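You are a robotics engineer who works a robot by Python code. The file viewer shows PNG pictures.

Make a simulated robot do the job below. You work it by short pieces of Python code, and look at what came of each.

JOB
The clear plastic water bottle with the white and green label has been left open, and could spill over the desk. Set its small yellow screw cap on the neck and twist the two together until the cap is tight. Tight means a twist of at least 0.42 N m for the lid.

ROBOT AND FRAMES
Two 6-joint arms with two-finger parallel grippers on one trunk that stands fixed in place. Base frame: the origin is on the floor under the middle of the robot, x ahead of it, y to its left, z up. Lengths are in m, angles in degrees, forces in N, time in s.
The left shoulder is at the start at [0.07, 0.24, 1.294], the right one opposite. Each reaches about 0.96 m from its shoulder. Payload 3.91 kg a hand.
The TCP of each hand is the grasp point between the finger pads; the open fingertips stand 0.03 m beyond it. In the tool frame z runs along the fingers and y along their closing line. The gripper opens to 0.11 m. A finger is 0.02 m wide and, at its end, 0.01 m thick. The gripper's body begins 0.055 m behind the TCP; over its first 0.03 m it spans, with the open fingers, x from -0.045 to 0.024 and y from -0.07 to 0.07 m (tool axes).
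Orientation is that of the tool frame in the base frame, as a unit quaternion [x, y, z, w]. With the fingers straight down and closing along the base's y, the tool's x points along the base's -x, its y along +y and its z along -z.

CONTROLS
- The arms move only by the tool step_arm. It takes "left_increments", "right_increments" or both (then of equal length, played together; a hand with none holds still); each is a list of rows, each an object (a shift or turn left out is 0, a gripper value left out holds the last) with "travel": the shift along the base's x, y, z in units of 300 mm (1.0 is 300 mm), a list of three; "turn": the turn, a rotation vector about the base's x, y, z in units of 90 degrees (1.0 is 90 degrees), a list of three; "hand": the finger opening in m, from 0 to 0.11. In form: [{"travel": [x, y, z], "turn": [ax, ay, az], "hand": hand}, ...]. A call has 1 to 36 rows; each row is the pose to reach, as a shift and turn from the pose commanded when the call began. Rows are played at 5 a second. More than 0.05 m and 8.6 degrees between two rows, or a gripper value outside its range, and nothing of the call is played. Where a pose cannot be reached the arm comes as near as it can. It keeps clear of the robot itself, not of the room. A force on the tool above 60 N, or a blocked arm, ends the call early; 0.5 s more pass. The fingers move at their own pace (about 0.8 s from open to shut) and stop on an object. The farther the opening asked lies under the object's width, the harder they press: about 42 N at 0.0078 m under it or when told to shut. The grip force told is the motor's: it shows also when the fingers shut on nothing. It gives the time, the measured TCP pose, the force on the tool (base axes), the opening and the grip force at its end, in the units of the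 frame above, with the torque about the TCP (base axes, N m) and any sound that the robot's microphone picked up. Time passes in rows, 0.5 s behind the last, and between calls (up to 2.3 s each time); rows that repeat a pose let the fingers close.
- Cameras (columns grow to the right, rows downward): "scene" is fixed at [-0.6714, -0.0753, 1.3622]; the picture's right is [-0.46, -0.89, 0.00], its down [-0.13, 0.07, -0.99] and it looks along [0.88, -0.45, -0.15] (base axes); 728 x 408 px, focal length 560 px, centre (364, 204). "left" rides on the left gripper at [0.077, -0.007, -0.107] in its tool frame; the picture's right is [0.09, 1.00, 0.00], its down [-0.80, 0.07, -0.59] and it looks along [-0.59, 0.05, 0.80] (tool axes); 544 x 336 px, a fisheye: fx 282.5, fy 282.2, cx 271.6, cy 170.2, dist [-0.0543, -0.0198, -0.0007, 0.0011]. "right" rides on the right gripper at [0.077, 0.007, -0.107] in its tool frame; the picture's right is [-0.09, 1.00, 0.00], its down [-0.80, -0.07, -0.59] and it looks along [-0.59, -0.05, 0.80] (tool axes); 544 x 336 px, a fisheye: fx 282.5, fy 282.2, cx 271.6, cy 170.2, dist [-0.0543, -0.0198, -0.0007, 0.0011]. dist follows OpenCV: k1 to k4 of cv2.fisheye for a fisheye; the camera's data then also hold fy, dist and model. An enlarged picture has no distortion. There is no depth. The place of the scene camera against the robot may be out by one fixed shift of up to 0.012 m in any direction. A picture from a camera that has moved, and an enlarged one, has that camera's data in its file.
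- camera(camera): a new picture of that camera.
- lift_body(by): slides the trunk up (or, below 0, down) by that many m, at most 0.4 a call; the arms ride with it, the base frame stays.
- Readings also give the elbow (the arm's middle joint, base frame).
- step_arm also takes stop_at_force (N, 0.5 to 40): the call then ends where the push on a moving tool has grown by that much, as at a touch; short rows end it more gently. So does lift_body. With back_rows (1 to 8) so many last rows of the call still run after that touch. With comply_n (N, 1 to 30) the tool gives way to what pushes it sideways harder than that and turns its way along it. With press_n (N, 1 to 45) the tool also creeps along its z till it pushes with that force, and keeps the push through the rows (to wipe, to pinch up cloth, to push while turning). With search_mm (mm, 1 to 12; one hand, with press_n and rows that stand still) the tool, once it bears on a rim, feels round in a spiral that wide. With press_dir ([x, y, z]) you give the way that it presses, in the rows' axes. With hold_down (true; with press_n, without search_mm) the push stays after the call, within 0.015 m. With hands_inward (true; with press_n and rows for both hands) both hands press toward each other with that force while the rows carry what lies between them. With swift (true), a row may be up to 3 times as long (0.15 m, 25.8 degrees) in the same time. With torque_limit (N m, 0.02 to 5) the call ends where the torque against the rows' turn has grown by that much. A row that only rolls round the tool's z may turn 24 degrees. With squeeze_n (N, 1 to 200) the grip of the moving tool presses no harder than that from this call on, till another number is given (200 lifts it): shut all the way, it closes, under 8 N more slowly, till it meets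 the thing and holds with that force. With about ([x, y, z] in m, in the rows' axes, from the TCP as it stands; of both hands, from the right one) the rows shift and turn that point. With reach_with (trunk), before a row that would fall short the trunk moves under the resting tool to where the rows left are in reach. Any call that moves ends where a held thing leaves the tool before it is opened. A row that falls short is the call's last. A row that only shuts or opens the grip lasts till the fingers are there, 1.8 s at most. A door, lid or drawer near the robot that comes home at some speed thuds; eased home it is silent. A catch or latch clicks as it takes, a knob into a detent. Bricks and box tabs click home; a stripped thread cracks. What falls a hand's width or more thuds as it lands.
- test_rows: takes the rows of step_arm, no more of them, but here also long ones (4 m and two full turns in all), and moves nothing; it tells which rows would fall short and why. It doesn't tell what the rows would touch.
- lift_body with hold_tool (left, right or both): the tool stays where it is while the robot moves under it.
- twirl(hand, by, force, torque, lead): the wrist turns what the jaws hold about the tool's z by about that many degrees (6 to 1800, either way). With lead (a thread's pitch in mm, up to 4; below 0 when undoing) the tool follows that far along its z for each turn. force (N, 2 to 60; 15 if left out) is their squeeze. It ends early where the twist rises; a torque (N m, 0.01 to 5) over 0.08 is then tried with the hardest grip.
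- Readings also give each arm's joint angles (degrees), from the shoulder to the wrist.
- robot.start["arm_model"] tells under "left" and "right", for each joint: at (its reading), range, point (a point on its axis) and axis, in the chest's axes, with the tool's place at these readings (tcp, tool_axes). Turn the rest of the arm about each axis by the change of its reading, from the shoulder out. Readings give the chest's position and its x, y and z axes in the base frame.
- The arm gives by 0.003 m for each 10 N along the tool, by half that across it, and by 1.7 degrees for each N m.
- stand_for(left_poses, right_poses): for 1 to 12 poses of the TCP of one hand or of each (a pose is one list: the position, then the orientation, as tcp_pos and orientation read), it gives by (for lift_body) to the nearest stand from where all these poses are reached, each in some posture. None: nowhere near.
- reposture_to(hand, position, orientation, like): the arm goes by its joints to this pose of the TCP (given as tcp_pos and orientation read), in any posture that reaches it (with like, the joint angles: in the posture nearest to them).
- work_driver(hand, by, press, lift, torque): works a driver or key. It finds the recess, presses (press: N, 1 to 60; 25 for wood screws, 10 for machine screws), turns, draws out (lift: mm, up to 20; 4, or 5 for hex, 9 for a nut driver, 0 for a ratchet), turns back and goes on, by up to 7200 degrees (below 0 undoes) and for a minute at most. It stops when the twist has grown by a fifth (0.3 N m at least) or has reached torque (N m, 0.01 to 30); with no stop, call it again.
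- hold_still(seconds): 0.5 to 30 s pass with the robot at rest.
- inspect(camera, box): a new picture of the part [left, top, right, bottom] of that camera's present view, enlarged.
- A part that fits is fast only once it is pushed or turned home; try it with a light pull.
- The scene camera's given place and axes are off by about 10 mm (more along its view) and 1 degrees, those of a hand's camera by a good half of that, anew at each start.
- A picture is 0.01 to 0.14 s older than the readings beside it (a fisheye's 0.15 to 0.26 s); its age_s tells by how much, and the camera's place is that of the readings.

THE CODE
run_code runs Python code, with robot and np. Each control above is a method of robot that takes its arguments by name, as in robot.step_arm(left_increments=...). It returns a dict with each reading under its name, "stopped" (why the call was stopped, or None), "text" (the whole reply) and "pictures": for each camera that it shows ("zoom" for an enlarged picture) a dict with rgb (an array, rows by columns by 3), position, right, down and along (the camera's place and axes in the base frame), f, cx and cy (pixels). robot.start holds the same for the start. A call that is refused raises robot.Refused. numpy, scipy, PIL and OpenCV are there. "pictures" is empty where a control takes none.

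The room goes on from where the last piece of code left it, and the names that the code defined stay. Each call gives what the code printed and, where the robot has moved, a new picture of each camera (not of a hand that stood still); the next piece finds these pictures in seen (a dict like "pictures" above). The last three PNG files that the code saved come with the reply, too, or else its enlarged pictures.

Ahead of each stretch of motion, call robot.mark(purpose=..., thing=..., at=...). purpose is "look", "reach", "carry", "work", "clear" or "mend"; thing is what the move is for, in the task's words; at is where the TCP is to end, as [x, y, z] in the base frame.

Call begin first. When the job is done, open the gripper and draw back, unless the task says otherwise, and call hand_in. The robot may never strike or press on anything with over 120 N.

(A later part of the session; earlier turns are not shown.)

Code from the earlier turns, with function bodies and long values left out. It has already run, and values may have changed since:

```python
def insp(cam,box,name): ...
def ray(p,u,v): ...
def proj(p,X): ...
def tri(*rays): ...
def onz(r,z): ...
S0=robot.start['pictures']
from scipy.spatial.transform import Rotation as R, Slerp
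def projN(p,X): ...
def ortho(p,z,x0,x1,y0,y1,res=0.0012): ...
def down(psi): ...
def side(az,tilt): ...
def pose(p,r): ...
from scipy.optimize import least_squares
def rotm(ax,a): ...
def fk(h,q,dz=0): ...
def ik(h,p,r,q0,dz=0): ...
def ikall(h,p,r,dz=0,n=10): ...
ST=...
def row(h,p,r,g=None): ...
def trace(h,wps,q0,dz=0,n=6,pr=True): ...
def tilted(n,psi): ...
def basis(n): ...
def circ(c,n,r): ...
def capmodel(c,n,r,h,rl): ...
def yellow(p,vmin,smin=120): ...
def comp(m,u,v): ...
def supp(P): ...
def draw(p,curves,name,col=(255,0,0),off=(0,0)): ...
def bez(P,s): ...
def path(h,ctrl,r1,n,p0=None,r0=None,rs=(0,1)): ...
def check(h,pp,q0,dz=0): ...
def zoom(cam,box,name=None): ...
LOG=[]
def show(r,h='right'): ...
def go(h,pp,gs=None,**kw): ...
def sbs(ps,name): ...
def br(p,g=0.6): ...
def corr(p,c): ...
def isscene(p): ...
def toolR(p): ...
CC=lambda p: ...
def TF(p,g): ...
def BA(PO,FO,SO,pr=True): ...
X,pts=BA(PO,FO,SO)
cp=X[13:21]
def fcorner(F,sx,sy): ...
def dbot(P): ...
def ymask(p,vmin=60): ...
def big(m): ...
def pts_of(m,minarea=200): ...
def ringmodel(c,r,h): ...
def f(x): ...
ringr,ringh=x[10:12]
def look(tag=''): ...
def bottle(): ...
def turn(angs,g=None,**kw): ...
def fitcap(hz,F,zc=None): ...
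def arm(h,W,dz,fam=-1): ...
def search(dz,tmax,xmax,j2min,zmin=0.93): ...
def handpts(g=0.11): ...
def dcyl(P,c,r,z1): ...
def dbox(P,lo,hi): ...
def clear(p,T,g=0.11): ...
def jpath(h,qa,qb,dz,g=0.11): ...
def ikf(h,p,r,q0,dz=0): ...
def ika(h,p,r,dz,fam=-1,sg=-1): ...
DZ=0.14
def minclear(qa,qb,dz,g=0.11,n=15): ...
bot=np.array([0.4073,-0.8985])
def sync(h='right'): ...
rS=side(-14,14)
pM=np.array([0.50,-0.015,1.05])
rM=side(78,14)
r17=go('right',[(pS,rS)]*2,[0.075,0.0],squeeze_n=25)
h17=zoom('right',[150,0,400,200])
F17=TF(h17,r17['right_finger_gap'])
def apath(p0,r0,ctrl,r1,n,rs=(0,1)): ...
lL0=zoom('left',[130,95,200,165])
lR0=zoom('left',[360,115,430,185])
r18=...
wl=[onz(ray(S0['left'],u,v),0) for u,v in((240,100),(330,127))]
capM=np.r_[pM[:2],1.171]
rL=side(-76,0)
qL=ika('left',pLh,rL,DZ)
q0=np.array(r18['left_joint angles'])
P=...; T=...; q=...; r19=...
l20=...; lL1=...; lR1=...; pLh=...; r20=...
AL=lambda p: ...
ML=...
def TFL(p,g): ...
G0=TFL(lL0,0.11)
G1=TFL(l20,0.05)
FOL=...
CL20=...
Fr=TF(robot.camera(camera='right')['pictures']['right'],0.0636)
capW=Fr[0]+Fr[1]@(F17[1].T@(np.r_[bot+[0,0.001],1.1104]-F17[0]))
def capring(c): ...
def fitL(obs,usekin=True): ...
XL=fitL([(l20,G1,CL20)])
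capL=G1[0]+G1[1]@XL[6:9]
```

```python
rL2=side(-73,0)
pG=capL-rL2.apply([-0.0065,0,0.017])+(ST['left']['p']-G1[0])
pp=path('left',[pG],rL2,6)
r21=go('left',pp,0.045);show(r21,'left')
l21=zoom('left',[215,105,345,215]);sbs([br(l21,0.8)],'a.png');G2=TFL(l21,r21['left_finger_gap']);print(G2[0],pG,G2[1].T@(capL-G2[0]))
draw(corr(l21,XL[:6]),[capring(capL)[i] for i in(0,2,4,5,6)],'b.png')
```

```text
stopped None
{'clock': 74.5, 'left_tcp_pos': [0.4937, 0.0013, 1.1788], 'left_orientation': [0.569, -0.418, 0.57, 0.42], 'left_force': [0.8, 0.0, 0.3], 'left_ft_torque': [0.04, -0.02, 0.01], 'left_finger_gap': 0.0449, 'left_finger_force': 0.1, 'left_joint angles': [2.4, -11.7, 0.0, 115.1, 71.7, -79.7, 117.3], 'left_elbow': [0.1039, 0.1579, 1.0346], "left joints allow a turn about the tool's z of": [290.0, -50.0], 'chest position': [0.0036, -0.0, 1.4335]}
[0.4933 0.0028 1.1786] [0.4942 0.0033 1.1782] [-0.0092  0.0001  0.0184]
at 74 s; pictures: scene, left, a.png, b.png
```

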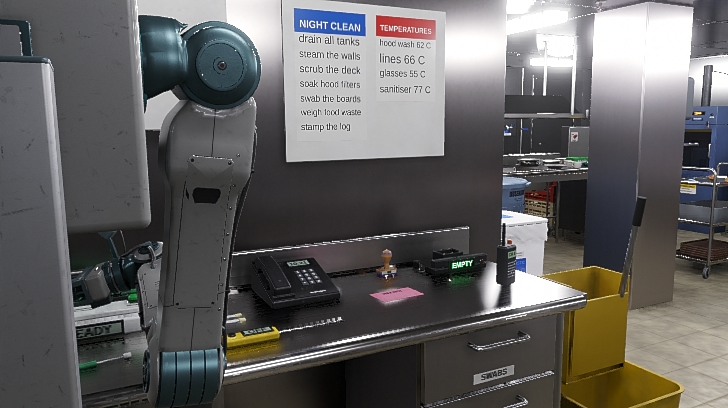

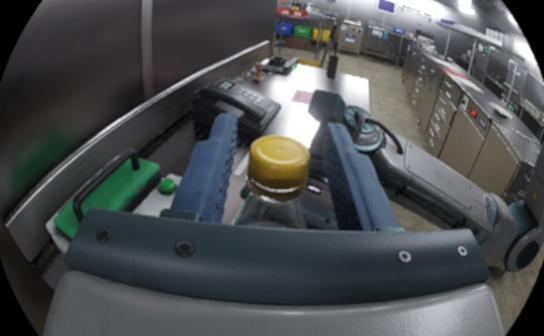

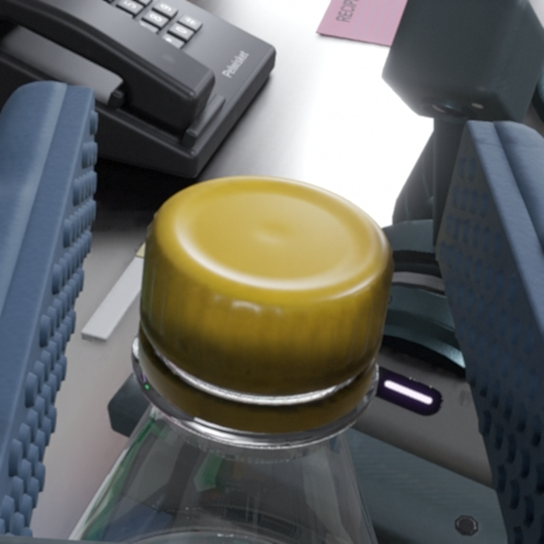

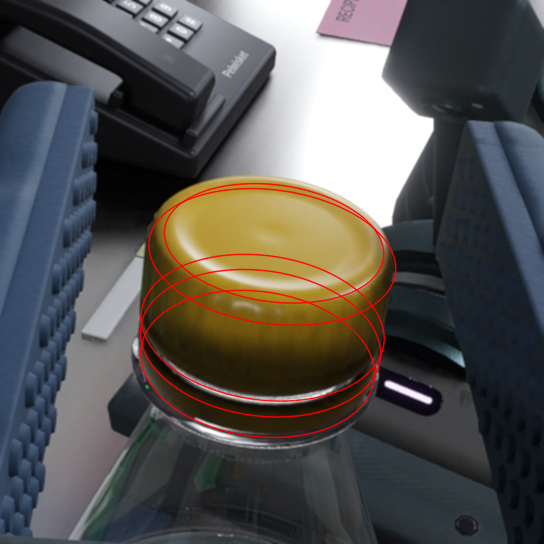

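```python
CL21=np.array([(139,335),(140,300),(143,262),(147,232),(158,208),(180,190),(210,179),(248,176),(290,180),(330,191),(362,208),(383,231),(392,255),(391,285),(384,325),(375,375),(362,404),(338,422),(305,432),(265,434),(225,427),(188,412),(158,388),(142,362)],float)
XL2=fitL([(l20,G1,CL20),(l21,G2,CL21)]);print(G2[0]+G2[1]@XL2[9:12])
w=G2[0]+G2[1]@XL2[9:12]
draw(corr(l21,XL2[:6]),[capring(w)[i] for i in(0,2,4,5,6)]+[np.array([G2[0]+G2[1]@[x,s*(G2[2]/2+0.0009),z] for x,z in((.0098,.03),(-.0098,.03),(-.0098,-0.01),(.0098,-0.01))]) for s in(-1,1)],'a.png')
```

```text
[-0.0046  0.0003  0.0091  0.005   0.0009 -0.008  -0.0092 -0.0001  0.0878 -0.0082 -0.0001  0.0179] [0.0005 0.0006 0.0003 0.0041 0.0033 0.002  0.0005 0.0002 0.0009 0.0004 0.0002 0.0006] 
 [-1.2  0.1  1.3  0.6  0.1 -1.   0.1 -0.4  0.1  0.8  0.2 -0.3 -0.2  0.   0.5  0.  -0.3 -1.1 -0.5  3.6  0.2 -0.8  0.2 -0.2  0.   0.2 -0.7 -0.7 -0.9  0.5  0.8
  1.   0.3  0.3 -0.4 -0.2 -0.4 -0.5 -0.4  0.4  1.1  0.6 -0.  -0.1 -1.4  1.6 -0.3 -1.  -0.8 -0.9 -0.6  0.1  1.   1.3  0.8  0.3 -0.2 -0.9 -0.5 -0.6 -0.3  0.1
  0.1  1.   1.3 -0.   0.  -0.7]
[ 0.4986 -0.0144  1.1704]
at 74 s; pictures: a.png
```

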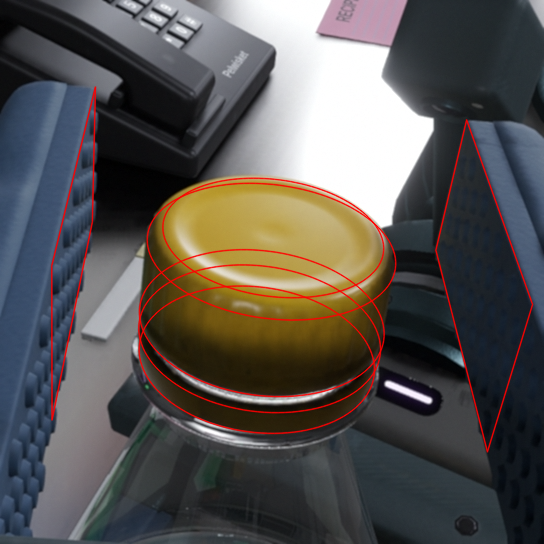

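```python
pG=pG+[0,0,-0.003]
r22=go('left',[(pG,rL2)]*4,[0.045,0.045,0.0,0.0],squeeze_n=200);show(r22,'left');show(r22)
def look2():
    l=zoom('left',[215,105,345,215]);h=zoom('right',[200,130,360,230]);sbs([br(l,0.7),br(h,0.7)],'a.png')
    G=TFL(l,LOG[-1]['left_finger_gap']);F=TF(h,LOG[-1]['right_finger_gap'])
    print('L',G[0],'az %.2f'%np.degrees(np.arctan2(G[1][1,2],G[1][0,2])),'R',F[0],'az %.2f'%np.degrees(np.arctan2(F[1][1,2],F[1][0,2])))
    return l,h,G,F
l22,h22,G3,F22=look2()
w=G3[0]+G3[1]@[-0.0052,0,0.0179]
draw(corr(l22,XL2[:6]),[capring(w)[i] for i in(0,2,4,5,6)],'b.png')
```

```text
stopped None
{'clock': 76.0, 'left_tcp_pos': [0.4934, 0.0013, 1.1757], 'left_orientation': [0.569, -0.421, 0.567, 0.421], 'left_force': [-0.5, 1.2, 0.4], 'left_mean force': [0.14, 0.26, -0.1], 'left_ft_torque': [0.03, -0.02, 0.01], 'left_finger_gap': 0.0304, 'left_finger_force': 41.9, 'left_joint angles': [2.2, -11.6, 0.0, 114.8, 71.7, -79.6, 116.8], 'left_elbow': [0.1033, 0.1567, 1.034], "left joints allow a turn about the tool's z of": [290.0, -50.0], 'chest position': [0.0037, -0.0001, 1.4335]}
stopped None
{'clock': 76.0, 'right_tcp_pos': [0.4986, -0.0162, 1.0506], 'right_orientation': [0.614, 0.495, 0.477, -0.388], 'right_force': [0.6, -0.7, -2.3], 'right_mean force': [0.03, -0.26, -3.73], 'right_ft_torque': [0.12, 0.0, -0.01], 'right_finger_gap': 0.0636, 'right_finger_force': 24.0, 'right_joint angles': [2.1, -7.0, 0.0, 102.2, -113.6, 83.6, -73.4], 'right_elbow': [0.1057, -0.1877, 1.0289], 'chest position': [0.0037, -0.0001, 1.4335]}
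L [0.4938 0.0018 1.1754] az -73.01 R [ 0.5003 -0.015   1.0496] az 77.92
at 76 s; pictures: scene, left, a.png, b.png
```

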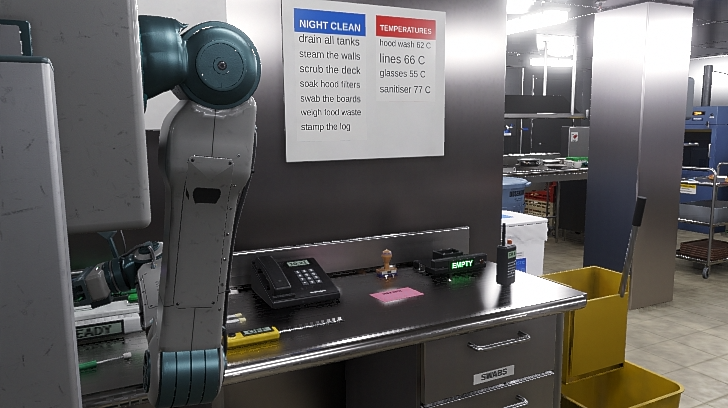

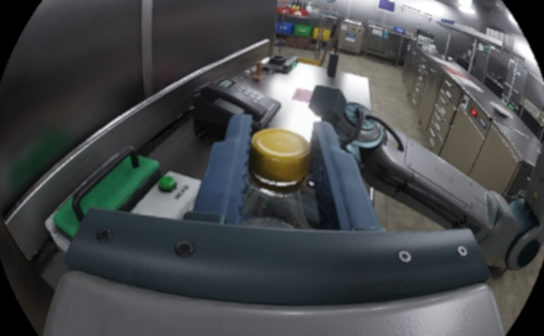

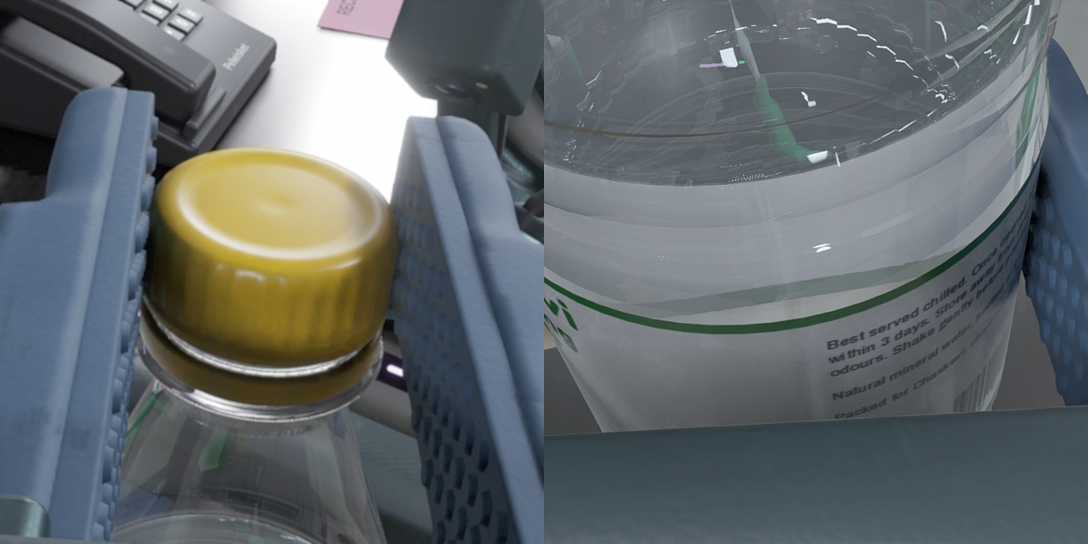

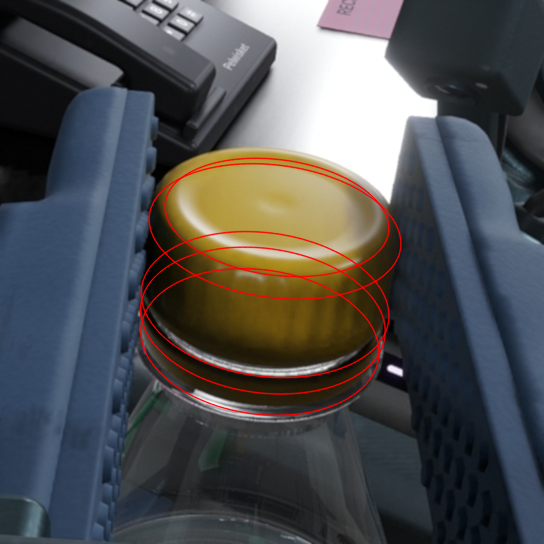

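```python
ab=rL2.apply([0,0,0.0183]);axc=pG+ab
angs=np.arange(2,36.1,2)
pp=[(axc-side(-73-a,0).apply([0,0,0.0183]),side(-73-a,0)) for a in angs]
t=robot.test_rows(left_increments=[row('left',p,r) for p,r in pp])['text'];print(t)
if 'every row' in t:
    robot.mark(purpose='work',thing='small yellow screw cap',at=[float(a) for a in pp[11][0]])
    r23=go('left',pp,torque_limit=0.5);print(r23['text'])
    l23,h23,G4,F23=look2()
```

```text
every row is in reach
clock: 78.5
left_tcp_pos: [0.4962, 0.003, 1.1748]
left_orientation: [0.536, -0.463, 0.534, 0.463]
left_force: [0.3, 0.6, 0.7]
left_ft_torque: [-0.04, -0.05, 0.01]
left_finger_gap: 0.0301
left_finger_force: 42.4
left_joint angles: [6.6, -9.3, 0.0, 110.1, 77.5, -85.8, 116.5]
left_elbow: [0.137, 0.1751, 1.0358]
right_tcp_pos: [0.4985, -0.0162, 1.0505]
right_orientation: [0.62, 0.49, 0.478, -0.383]
right_force: [-0.2, -0.2, -3.4]
right_ft_torque: [0.02, 0.03, 0.01]
right_finger_gap: 0.0636
right_finger_force: 24.1
right_joint angles: [1.7, -7.2, 0.0, 102.7, -114.3, 83.0, -72.9]
right_elbow: [0.0993, -0.1884, 1.0297]
left joints allow a turn about the tool's z of: [280.0, -50.0]
trunk travel left (down, up): [-0.929, 0.011]
chest position: [0.0036, -0.0, 1.4335]
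chest axes: [[1.0, 0.0, -0.0024], [0.0, 1.0, 0.0002], [0.0024, -0.0002, 1.0]]
stopped in row 6 (left hand): the torque grew by the amount asked; the commanded pose is now the measured one
L [0.498  0.0018 1.1753] az -81.70 R [ 0.5001 -0.0157  1.0503] az 77.11
at 78 s; pictures: scene, left, a.png
```

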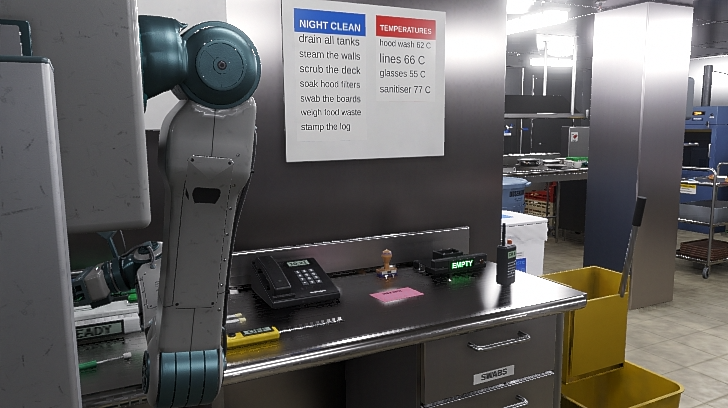

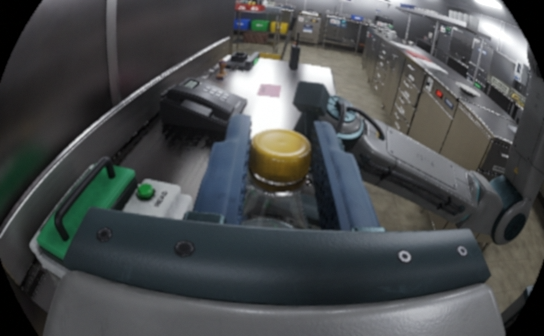

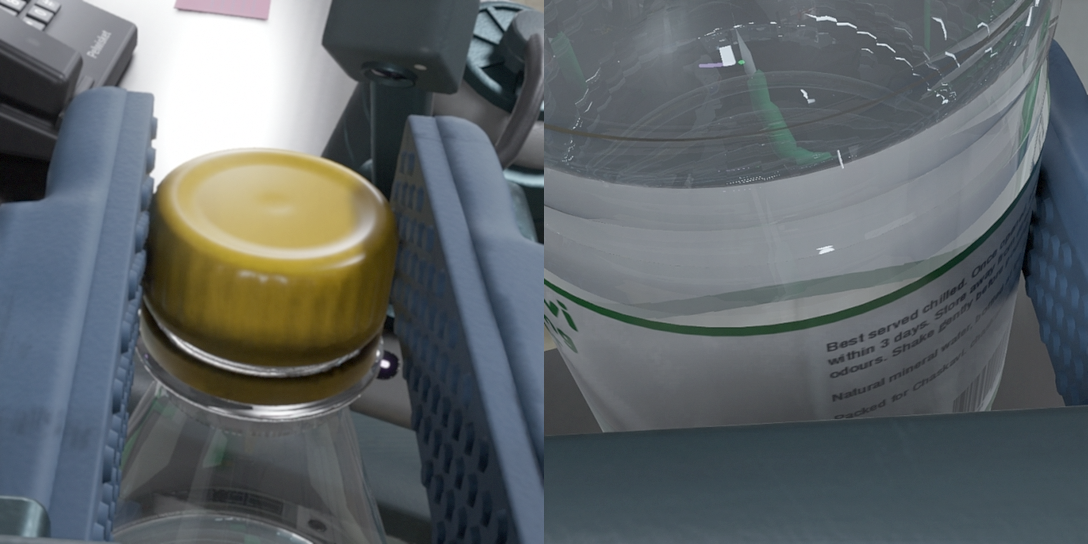

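```python
ab=G4[1]@[0,0,0.0185]
rows=[dict(turn=[0,0,-a/90]) for a in(1.5,3.0,4.0)]
r24=robot.step_arm(left_increments=rows,about=[float(a) for a in ab],torque_limit=0.7);LOG.append(r24);print(r24['text'])
l24,h24,G5,F24=look2()
```

```text
clock: 79.5
left_tcp_pos: [0.4998, 0.0027, 1.1745]
left_orientation: [0.525, -0.474, 0.521, 0.478]
left_force: [-0.6, -1.5, -0.4]
left_ft_torque: [0.0, 0.04, 0.53]
left_finger_gap: 0.0301
left_finger_force: 42.2
left_joint angles: [8.0, -8.7, 0.0, 108.3, 79.3, -87.9, 116.4]
left_elbow: [0.1491, 0.1756, 1.0346]
right_tcp_pos: [0.4991, -0.0161, 1.0505]
right_orientation: [0.626, 0.484, 0.48, -0.379]
right_force: [0.8, 0.4, -3.9]
right_ft_torque: [-0.08, 0.11, -0.54]
right_finger_gap: 0.0636
right_finger_force: 24.2
right_joint angles: [1.4, -7.4, 0.0, 103.2, -115.0, 82.2, -72.4]
right_elbow: [0.1013, -0.1884, 1.0291]
left joints allow a turn about the tool's z of: [280.0, -50.0]
trunk travel left (down, up): [-0.929, 0.011]
chest position: [0.0039, 0.0001, 1.4335]
chest axes: [[1.0, 0.0, -0.0026], [0.0, 1.0, 0.0001], [0.0026, -0.0001, 1.0]]
L [0.4993 0.0039 1.1756] az -84.64 R [ 0.4999 -0.0163  1.0501] az 76.08
at 79 s; pictures: scene, left, a.png
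```

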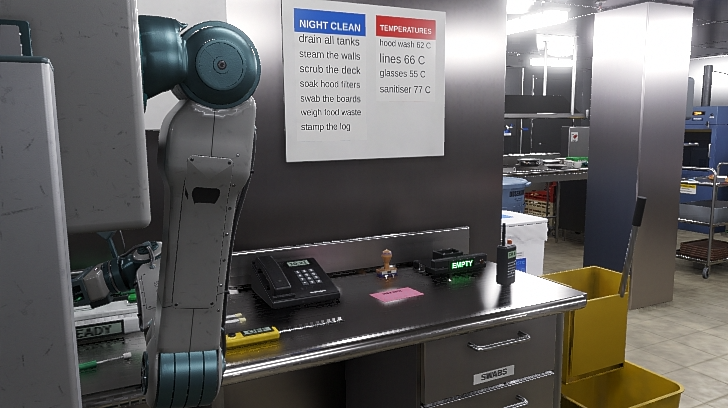

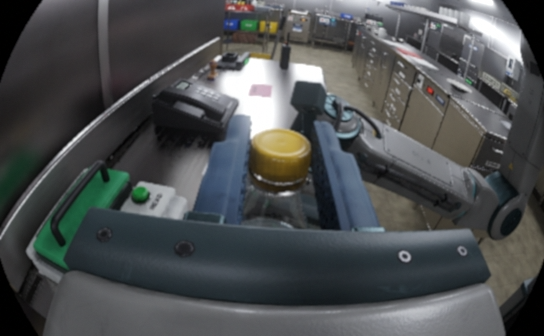

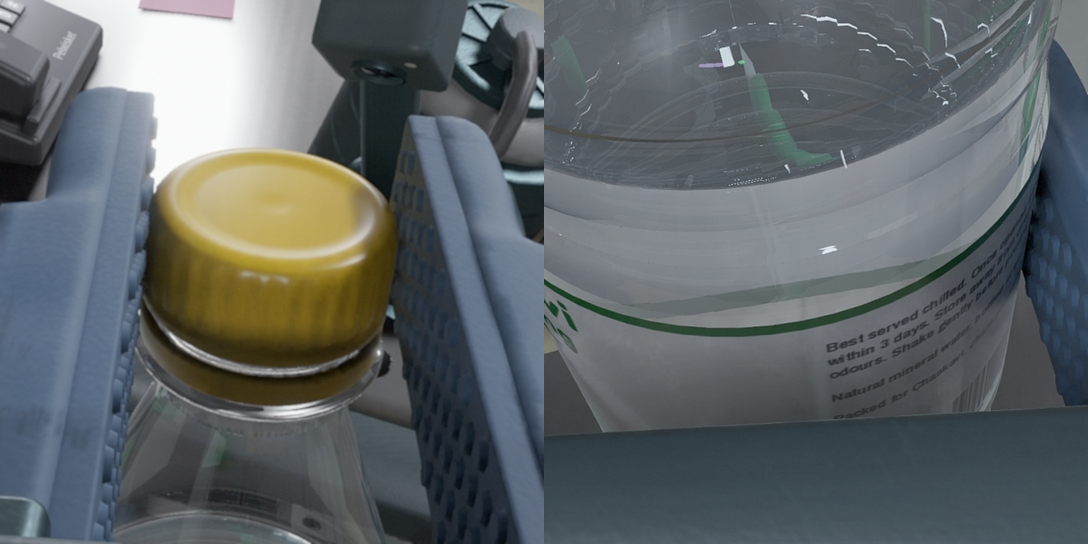

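```python
a=zoom('left',[232,150,277,200]);b=zoom('left',[285,155,330,205]);sbs([br(a,0.55),br(b,0.55)],'a.png')
CL24=np.array([(142,303),(143,270),(146,235),(151,203),(162,180),(184,162),(214,151),(252,148),(294,152),(334,163),(366,180),(387,204),(396,230),(395,260),(388,300),(378,345),(364,376),(340,394),(307,404),(267,406),(227,399),(190,384),(160,360),(144,333)],float)
def f(x): return (supp(projN(corr(l24,XL2[:6]),np.vstack(capring(G5[0]+G5[1]@x))))-supp(CL24))
s=least_squares(f,[-0.005,0,0.018],x_scale=.001);print(s.x,'cap bottom',s.x[0]-0.0063,'ring top',s.x[0]-0.0084)
```

```text
[-0.0053  0.      0.0199] cap bottom -0.01156373899031568 ring top -0.013663738990315682
at 79 s; pictures: a.png
```

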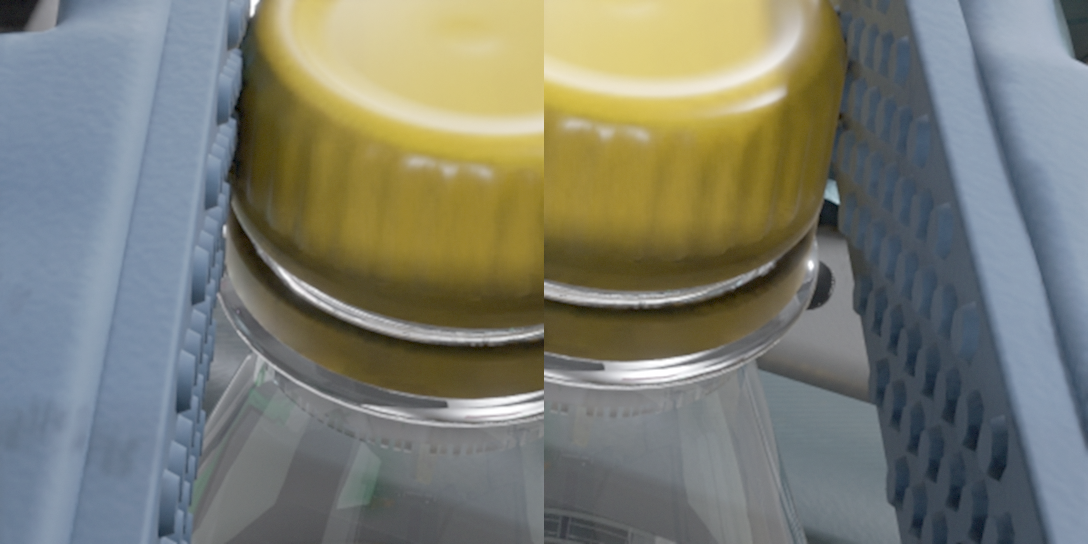

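```python
back=-G5[1][:,2]*0.15+[0,0,0.02]
robot.mark(purpose='clear',thing='small yellow screw cap',at=[float(a) for a in G5[0]+back])
rows=[dict(hand=0.06)]+[dict(travel=[float(a) for a in back*s/0.3]) for s in(0.06,0.22,0.47,0.73,0.92,1.0)]
r25=robot.step_arm(left_increments=rows);LOG.append(r25);show(r25,'left');show(r25)
assert r25['stopped'] is None
l25=zoom('left',[230,30,330,130],'b.png')
_=sync();print(ST['right']['p'],(ST['right']['r']*rM.inv()).as_rotvec(degrees=True))
pE=np.array([0.4072,-0.8985,0.9894+0.008])
ppB=apath(ST['right']['p'],ST['right']['r'],[[0.49,-0.25,1.05],[0.45,-0.74,1.07],pE+[0,0,0.087],pE],rS,30,rs=(0,0.97))
t=robot.test_rows(right_increments=[row('right',p,r) for p,r in ppB])['text'];print(t)
if 'every row' in t:
    robot.mark(purpose='carry',thing='clear plastic water bottle',at=[0.4072,-0.8985,0.9894])
    r26=go('right',ppB);show(r26)
    h26=zoom('right',[150,0,400,200]);sbs([br(h17,0.8),br(h26,0.8)],'a.png');F26=TF(h26,r26['right_finger_gap']);print(F26[0],F17[0],R.from_matrix(F26[1]@F17[1].T).as_rotvec(degrees=True))
    sl,sb=bottle()
```

```text
stopped None
{'clock': 82.0, 'left_tcp_pos': [0.4869, 0.1525, 1.1959], 'left_orientation': [0.519, -0.48, 0.518, 0.481], 'left_force': [0.7, 0.3, 0.1], 'left_ft_torque': [-0.01, 0.0, 0.02], 'left_finger_gap': 0.0603, 'left_finger_force': 0.2, 'left_joint angles': [7.3, 19.6, 0.0, 110.5, 106.4, -79.3, 116.9], 'left_elbow': [0.1364, 0.3769, 1.0551], "left joints allow a turn about the tool's z of": [290.0, -50.0], 'chest position': [0.0038, 0.0009, 1.4335]}
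stopped None
{'clock': 82.0, 'right_tcp_pos': [0.5004, -0.0163, 1.049], 'right_orientation': [0.62, 0.49, 0.478, -0.383], 'right_force': [-0.9, -0.9, -4.1], 'right_ft_torque': [-0.02, -0.03, 0.0], 'right_finger_gap': 0.0636, 'right_finger_force': 23.8, 'right_joint angles': [1.8, -7.2, 0.0, 102.7, -114.3, 83.0, -72.9], 'right_elbow': [0.1016, -0.1881, 1.0289], 'chest position': [0.0038, 0.0009, 1.4335]}
[ 0.5007 -0.0153  1.0504] [-0.3752  0.4149 -0.9653]
every row is in reach
stopped None
{'clock': 89.5, 'right_tcp_pos': [0.4068, -0.8976, 0.997], 'right_orientation': [0.783, -0.098, 0.61, 0.076], 'right_force': [-0.7, -0.1, -4.7], 'right_ft_torque': [0.03, 0.0, -0.02], 'right_finger_gap': 0.0636, 'right_finger_force': 24.6, 'right_joint angles': [-11.2, 60.1, 0.0, 38.4, 6.6, 38.2, -121.7], 'right_elbow': [0.051, -0.5978, 1.2291], "right joints allow a turn about the tool's z of": [290.0, -50.0], 'chest position': [0.0034, -0.0038, 1.4344]}
[ 0.4069 -0.897   0.997 ] [ 0.4067 -0.8984  0.9894] [-0.2911  0.005  -0.406 ]
label shift px ((53.648743309089795, 1.1582253084010574), 0.016201634073453677) mm/px 0.2361378345285989
at 90 s; pictures: scene, right, left, b.png, a.png, c.png
```

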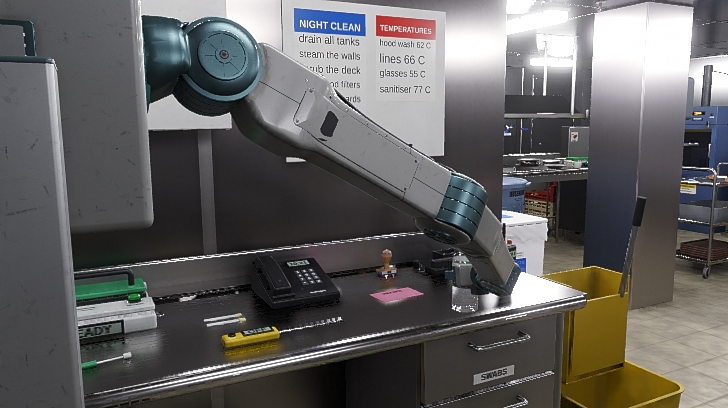

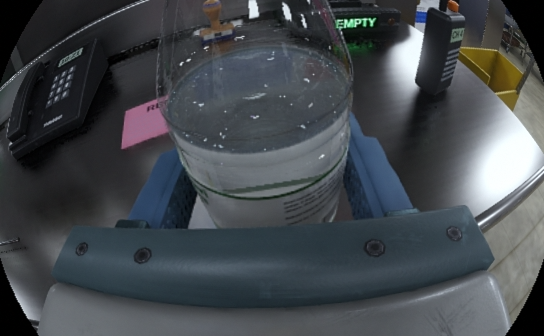

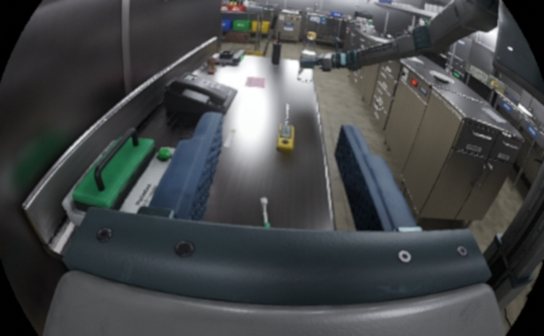

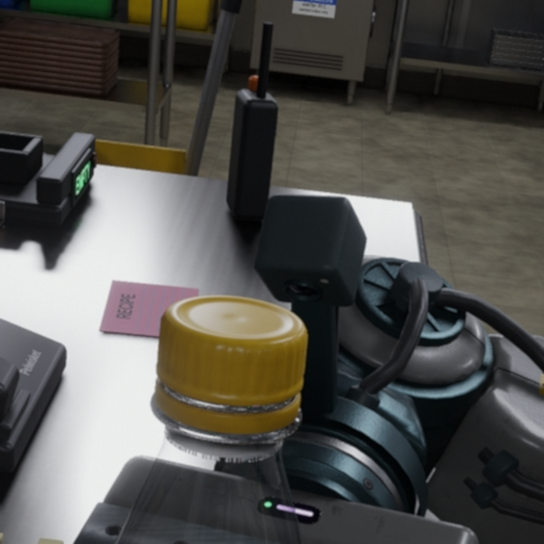

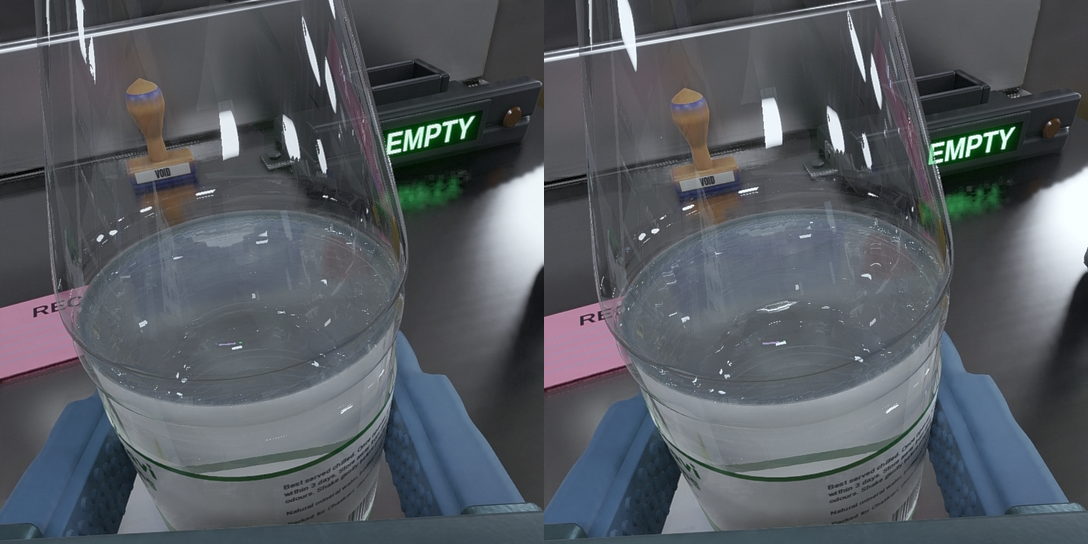

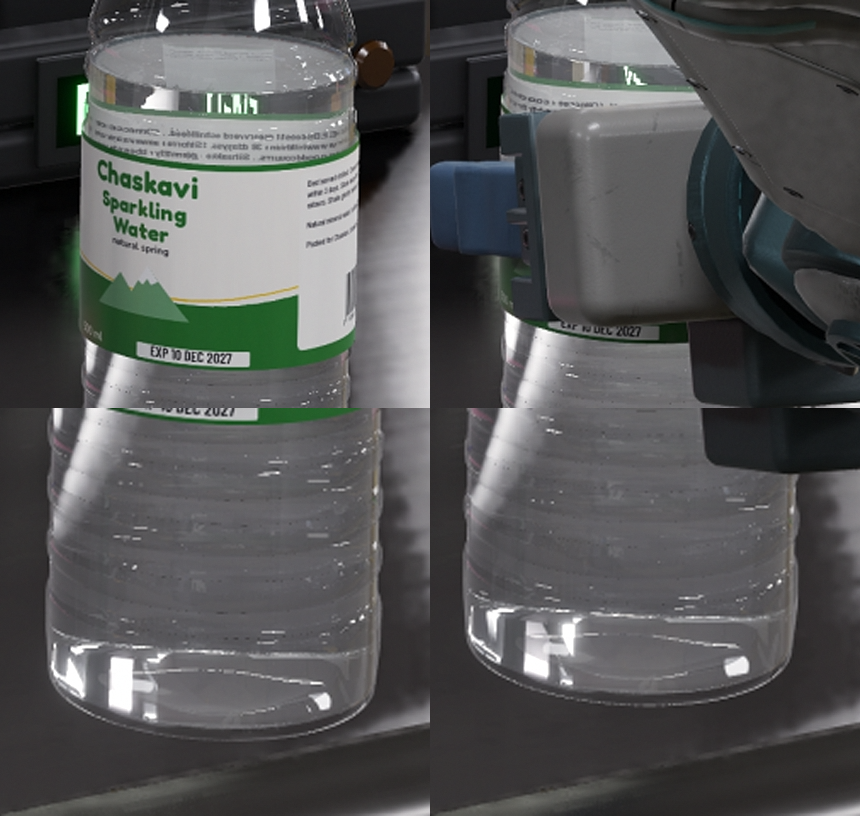

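```python
pp=[(pE+[0,-0.0005,-z],rS) for z in(0.003,0.0055,0.0075,0.009,0.0105,0.012)]
r27=go('right',pp,stop_at_force=3.5);show(r27)
sl,sb=bottle()
```

```text
stopped stopped in row 6 (right hand): the force on the tool changed by as much as was asked; the commanded pose now lies on the row's line, as far along as the tool got
{'clock': 91.3, 'right_tcp_pos': [0.4059, -0.8997, 0.9899], 'right_orientation': [0.783, -0.098, 0.61, 0.074], 'right_force': [0.2, 1.2, -2.0], 'right_ft_torque': [0.07, -0.03, -0.01], 'right_finger_gap': 0.0636, 'right_finger_force': 24.3, 'right_joint angles': [-8.7, 59.0, 0.0, 35.6, 3.4, 39.7, -120.4], 'right_elbow': [0.056, -0.5897, 1.223], "right joints allow a turn about the tool's z of": [290.0, -50.0], 'chest position': [0.0028, -0.0026, 1.4343]}
label shift px ((-0.004057372352548327, -0.9410474962045896), 0.06021115007223906) mm/px 0.2361378345285989
at 91 s; pictures: scene, right, left, c.png
```

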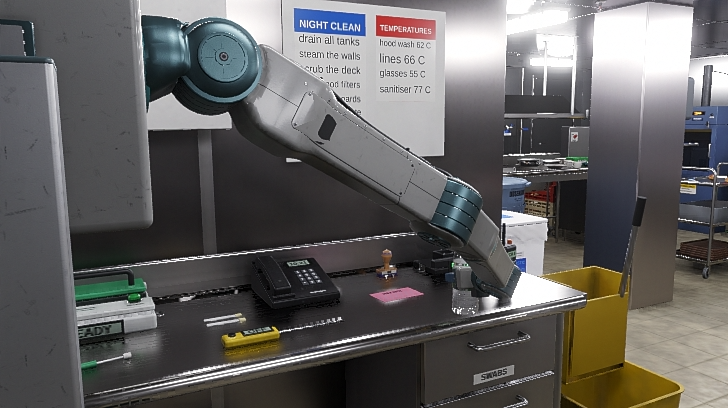

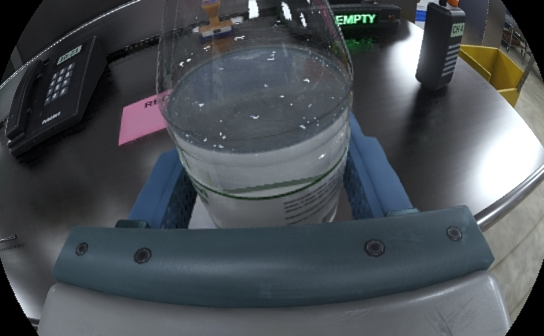

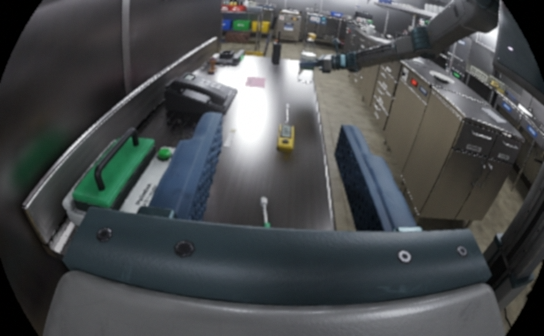

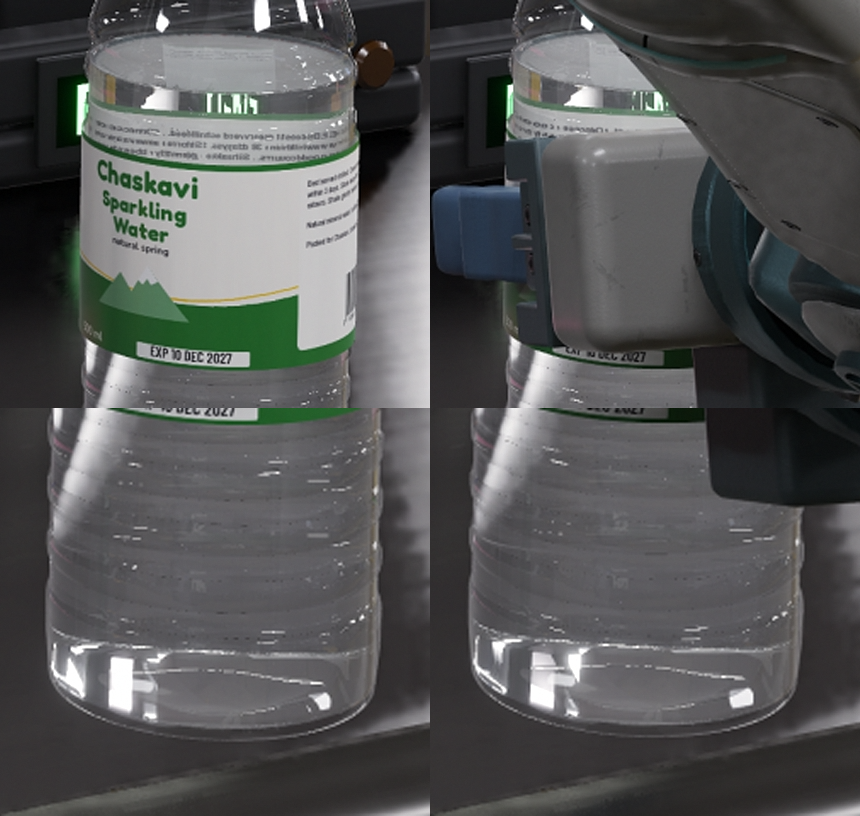

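```python
p0=ST['right']['p'].copy();r0=ST['right']['r'];pF=p0+[-0.15,0.037,0.006]
pp=[(p0,r0)]+path('right',[pF],r0,8)
t=robot.test_rows(right_increments=[row('right',p,r) for p,r in pp])['text'];print(t)
if 'every row' in t:
    robot.mark(purpose='clear',thing='clear plastic water bottle',at=[float(a) for a in pF])
    r28=go('right',pp,0.108);print(r28['text'])
    sl,sb=bottle();_=zoom('scene',[448,213,488,243],'a.png');_=zoom('scene',[200,200,620,400],'b.png')
```

```text
every row is in reach
clock: 95.1
left_tcp_pos: [0.485, 0.1522, 1.196]
left_orientation: [0.519, -0.48, 0.518, 0.481]
left_force: [-0.1, 0.0, 0.6]
left_ft_torque: [-0.01, 0.0, -0.01]
left_finger_gap: 0.0603
left_finger_force: 0.1
left_joint angles: [7.4, 19.6, 0.0, 110.2, 106.5, -79.4, 116.8]
left_elbow: [0.1414, 0.3761, 1.0565]
right_tcp_pos: [0.2563, -0.8611, 0.9944]
right_orientation: [0.782, -0.096, 0.612, 0.074]
right_force: [0.1, 0.7, 1.0]
right_ft_torque: [0.0, 0.0, 0.02]
right_finger_gap: 0.108
right_finger_force: 0.0
right_joint angles: [-51.4, 67.3, 0.0, 56.9, 55.8, 49.9, -148.3]
right_elbow: [-0.0446, -0.6196, 1.3186]
right joints allow a turn about the tool's z of: [320.0, -20.0]
trunk travel left (down, up): [-0.93, 0.01]
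chest position: [0.0008, -0.0019, 1.4344]
chest axes: [[1.0, 0.0, -0.0011], [0.0, 1.0, 0.0015], [0.0011, -0.0015, 1.0]]
label shift px ((-6.936323570059216, -2.17067286719697), 0.4367102887895372) mm/px 0.2361378345285989
at 95 s; pictures: scene, right, c.png, a.png, b.png
```

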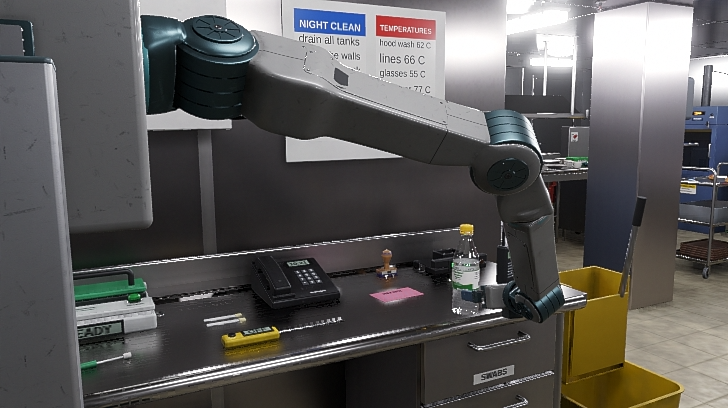

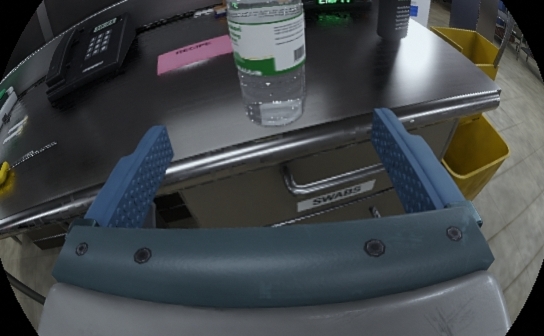

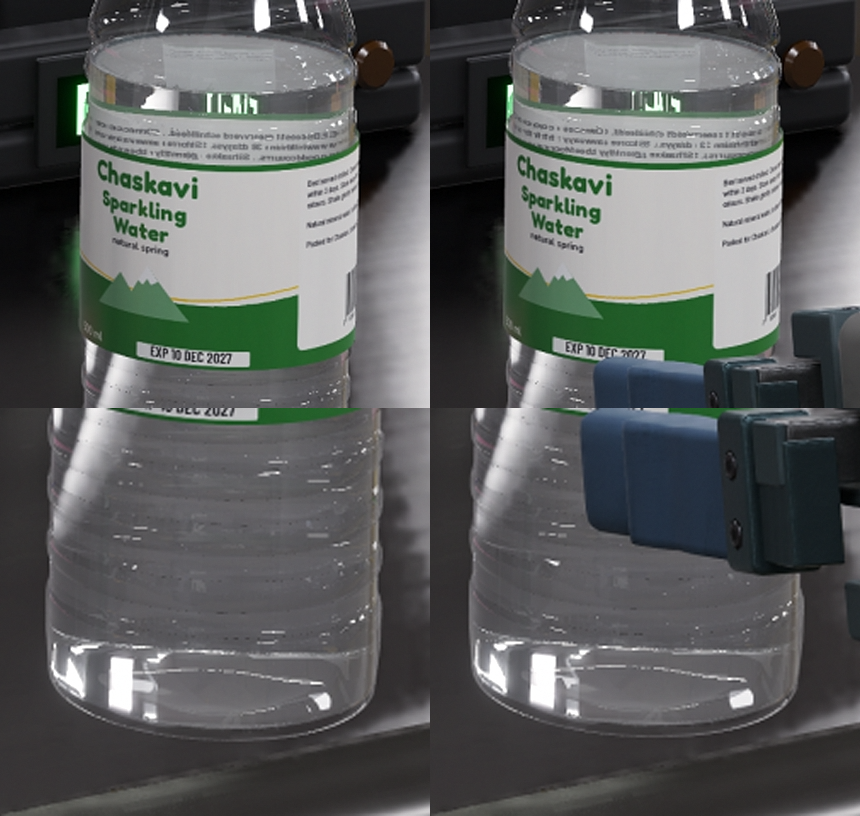

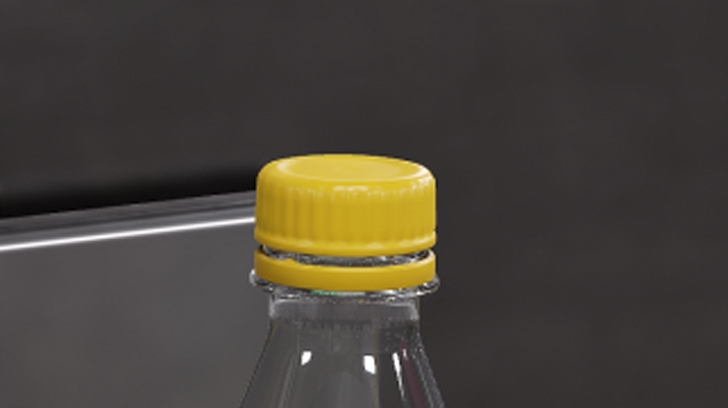

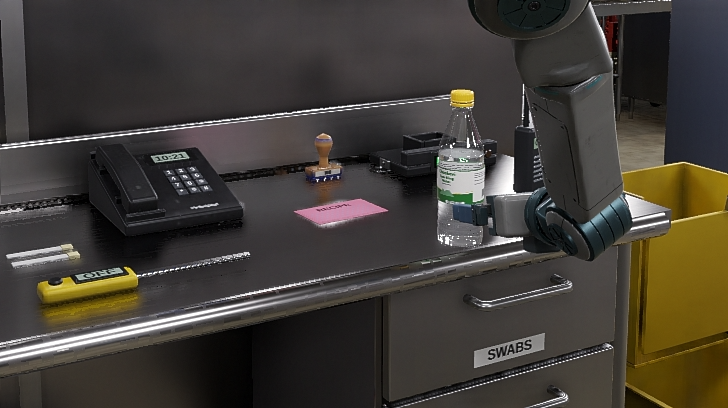

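Request:
hand_in()

```text
Handed in.
```

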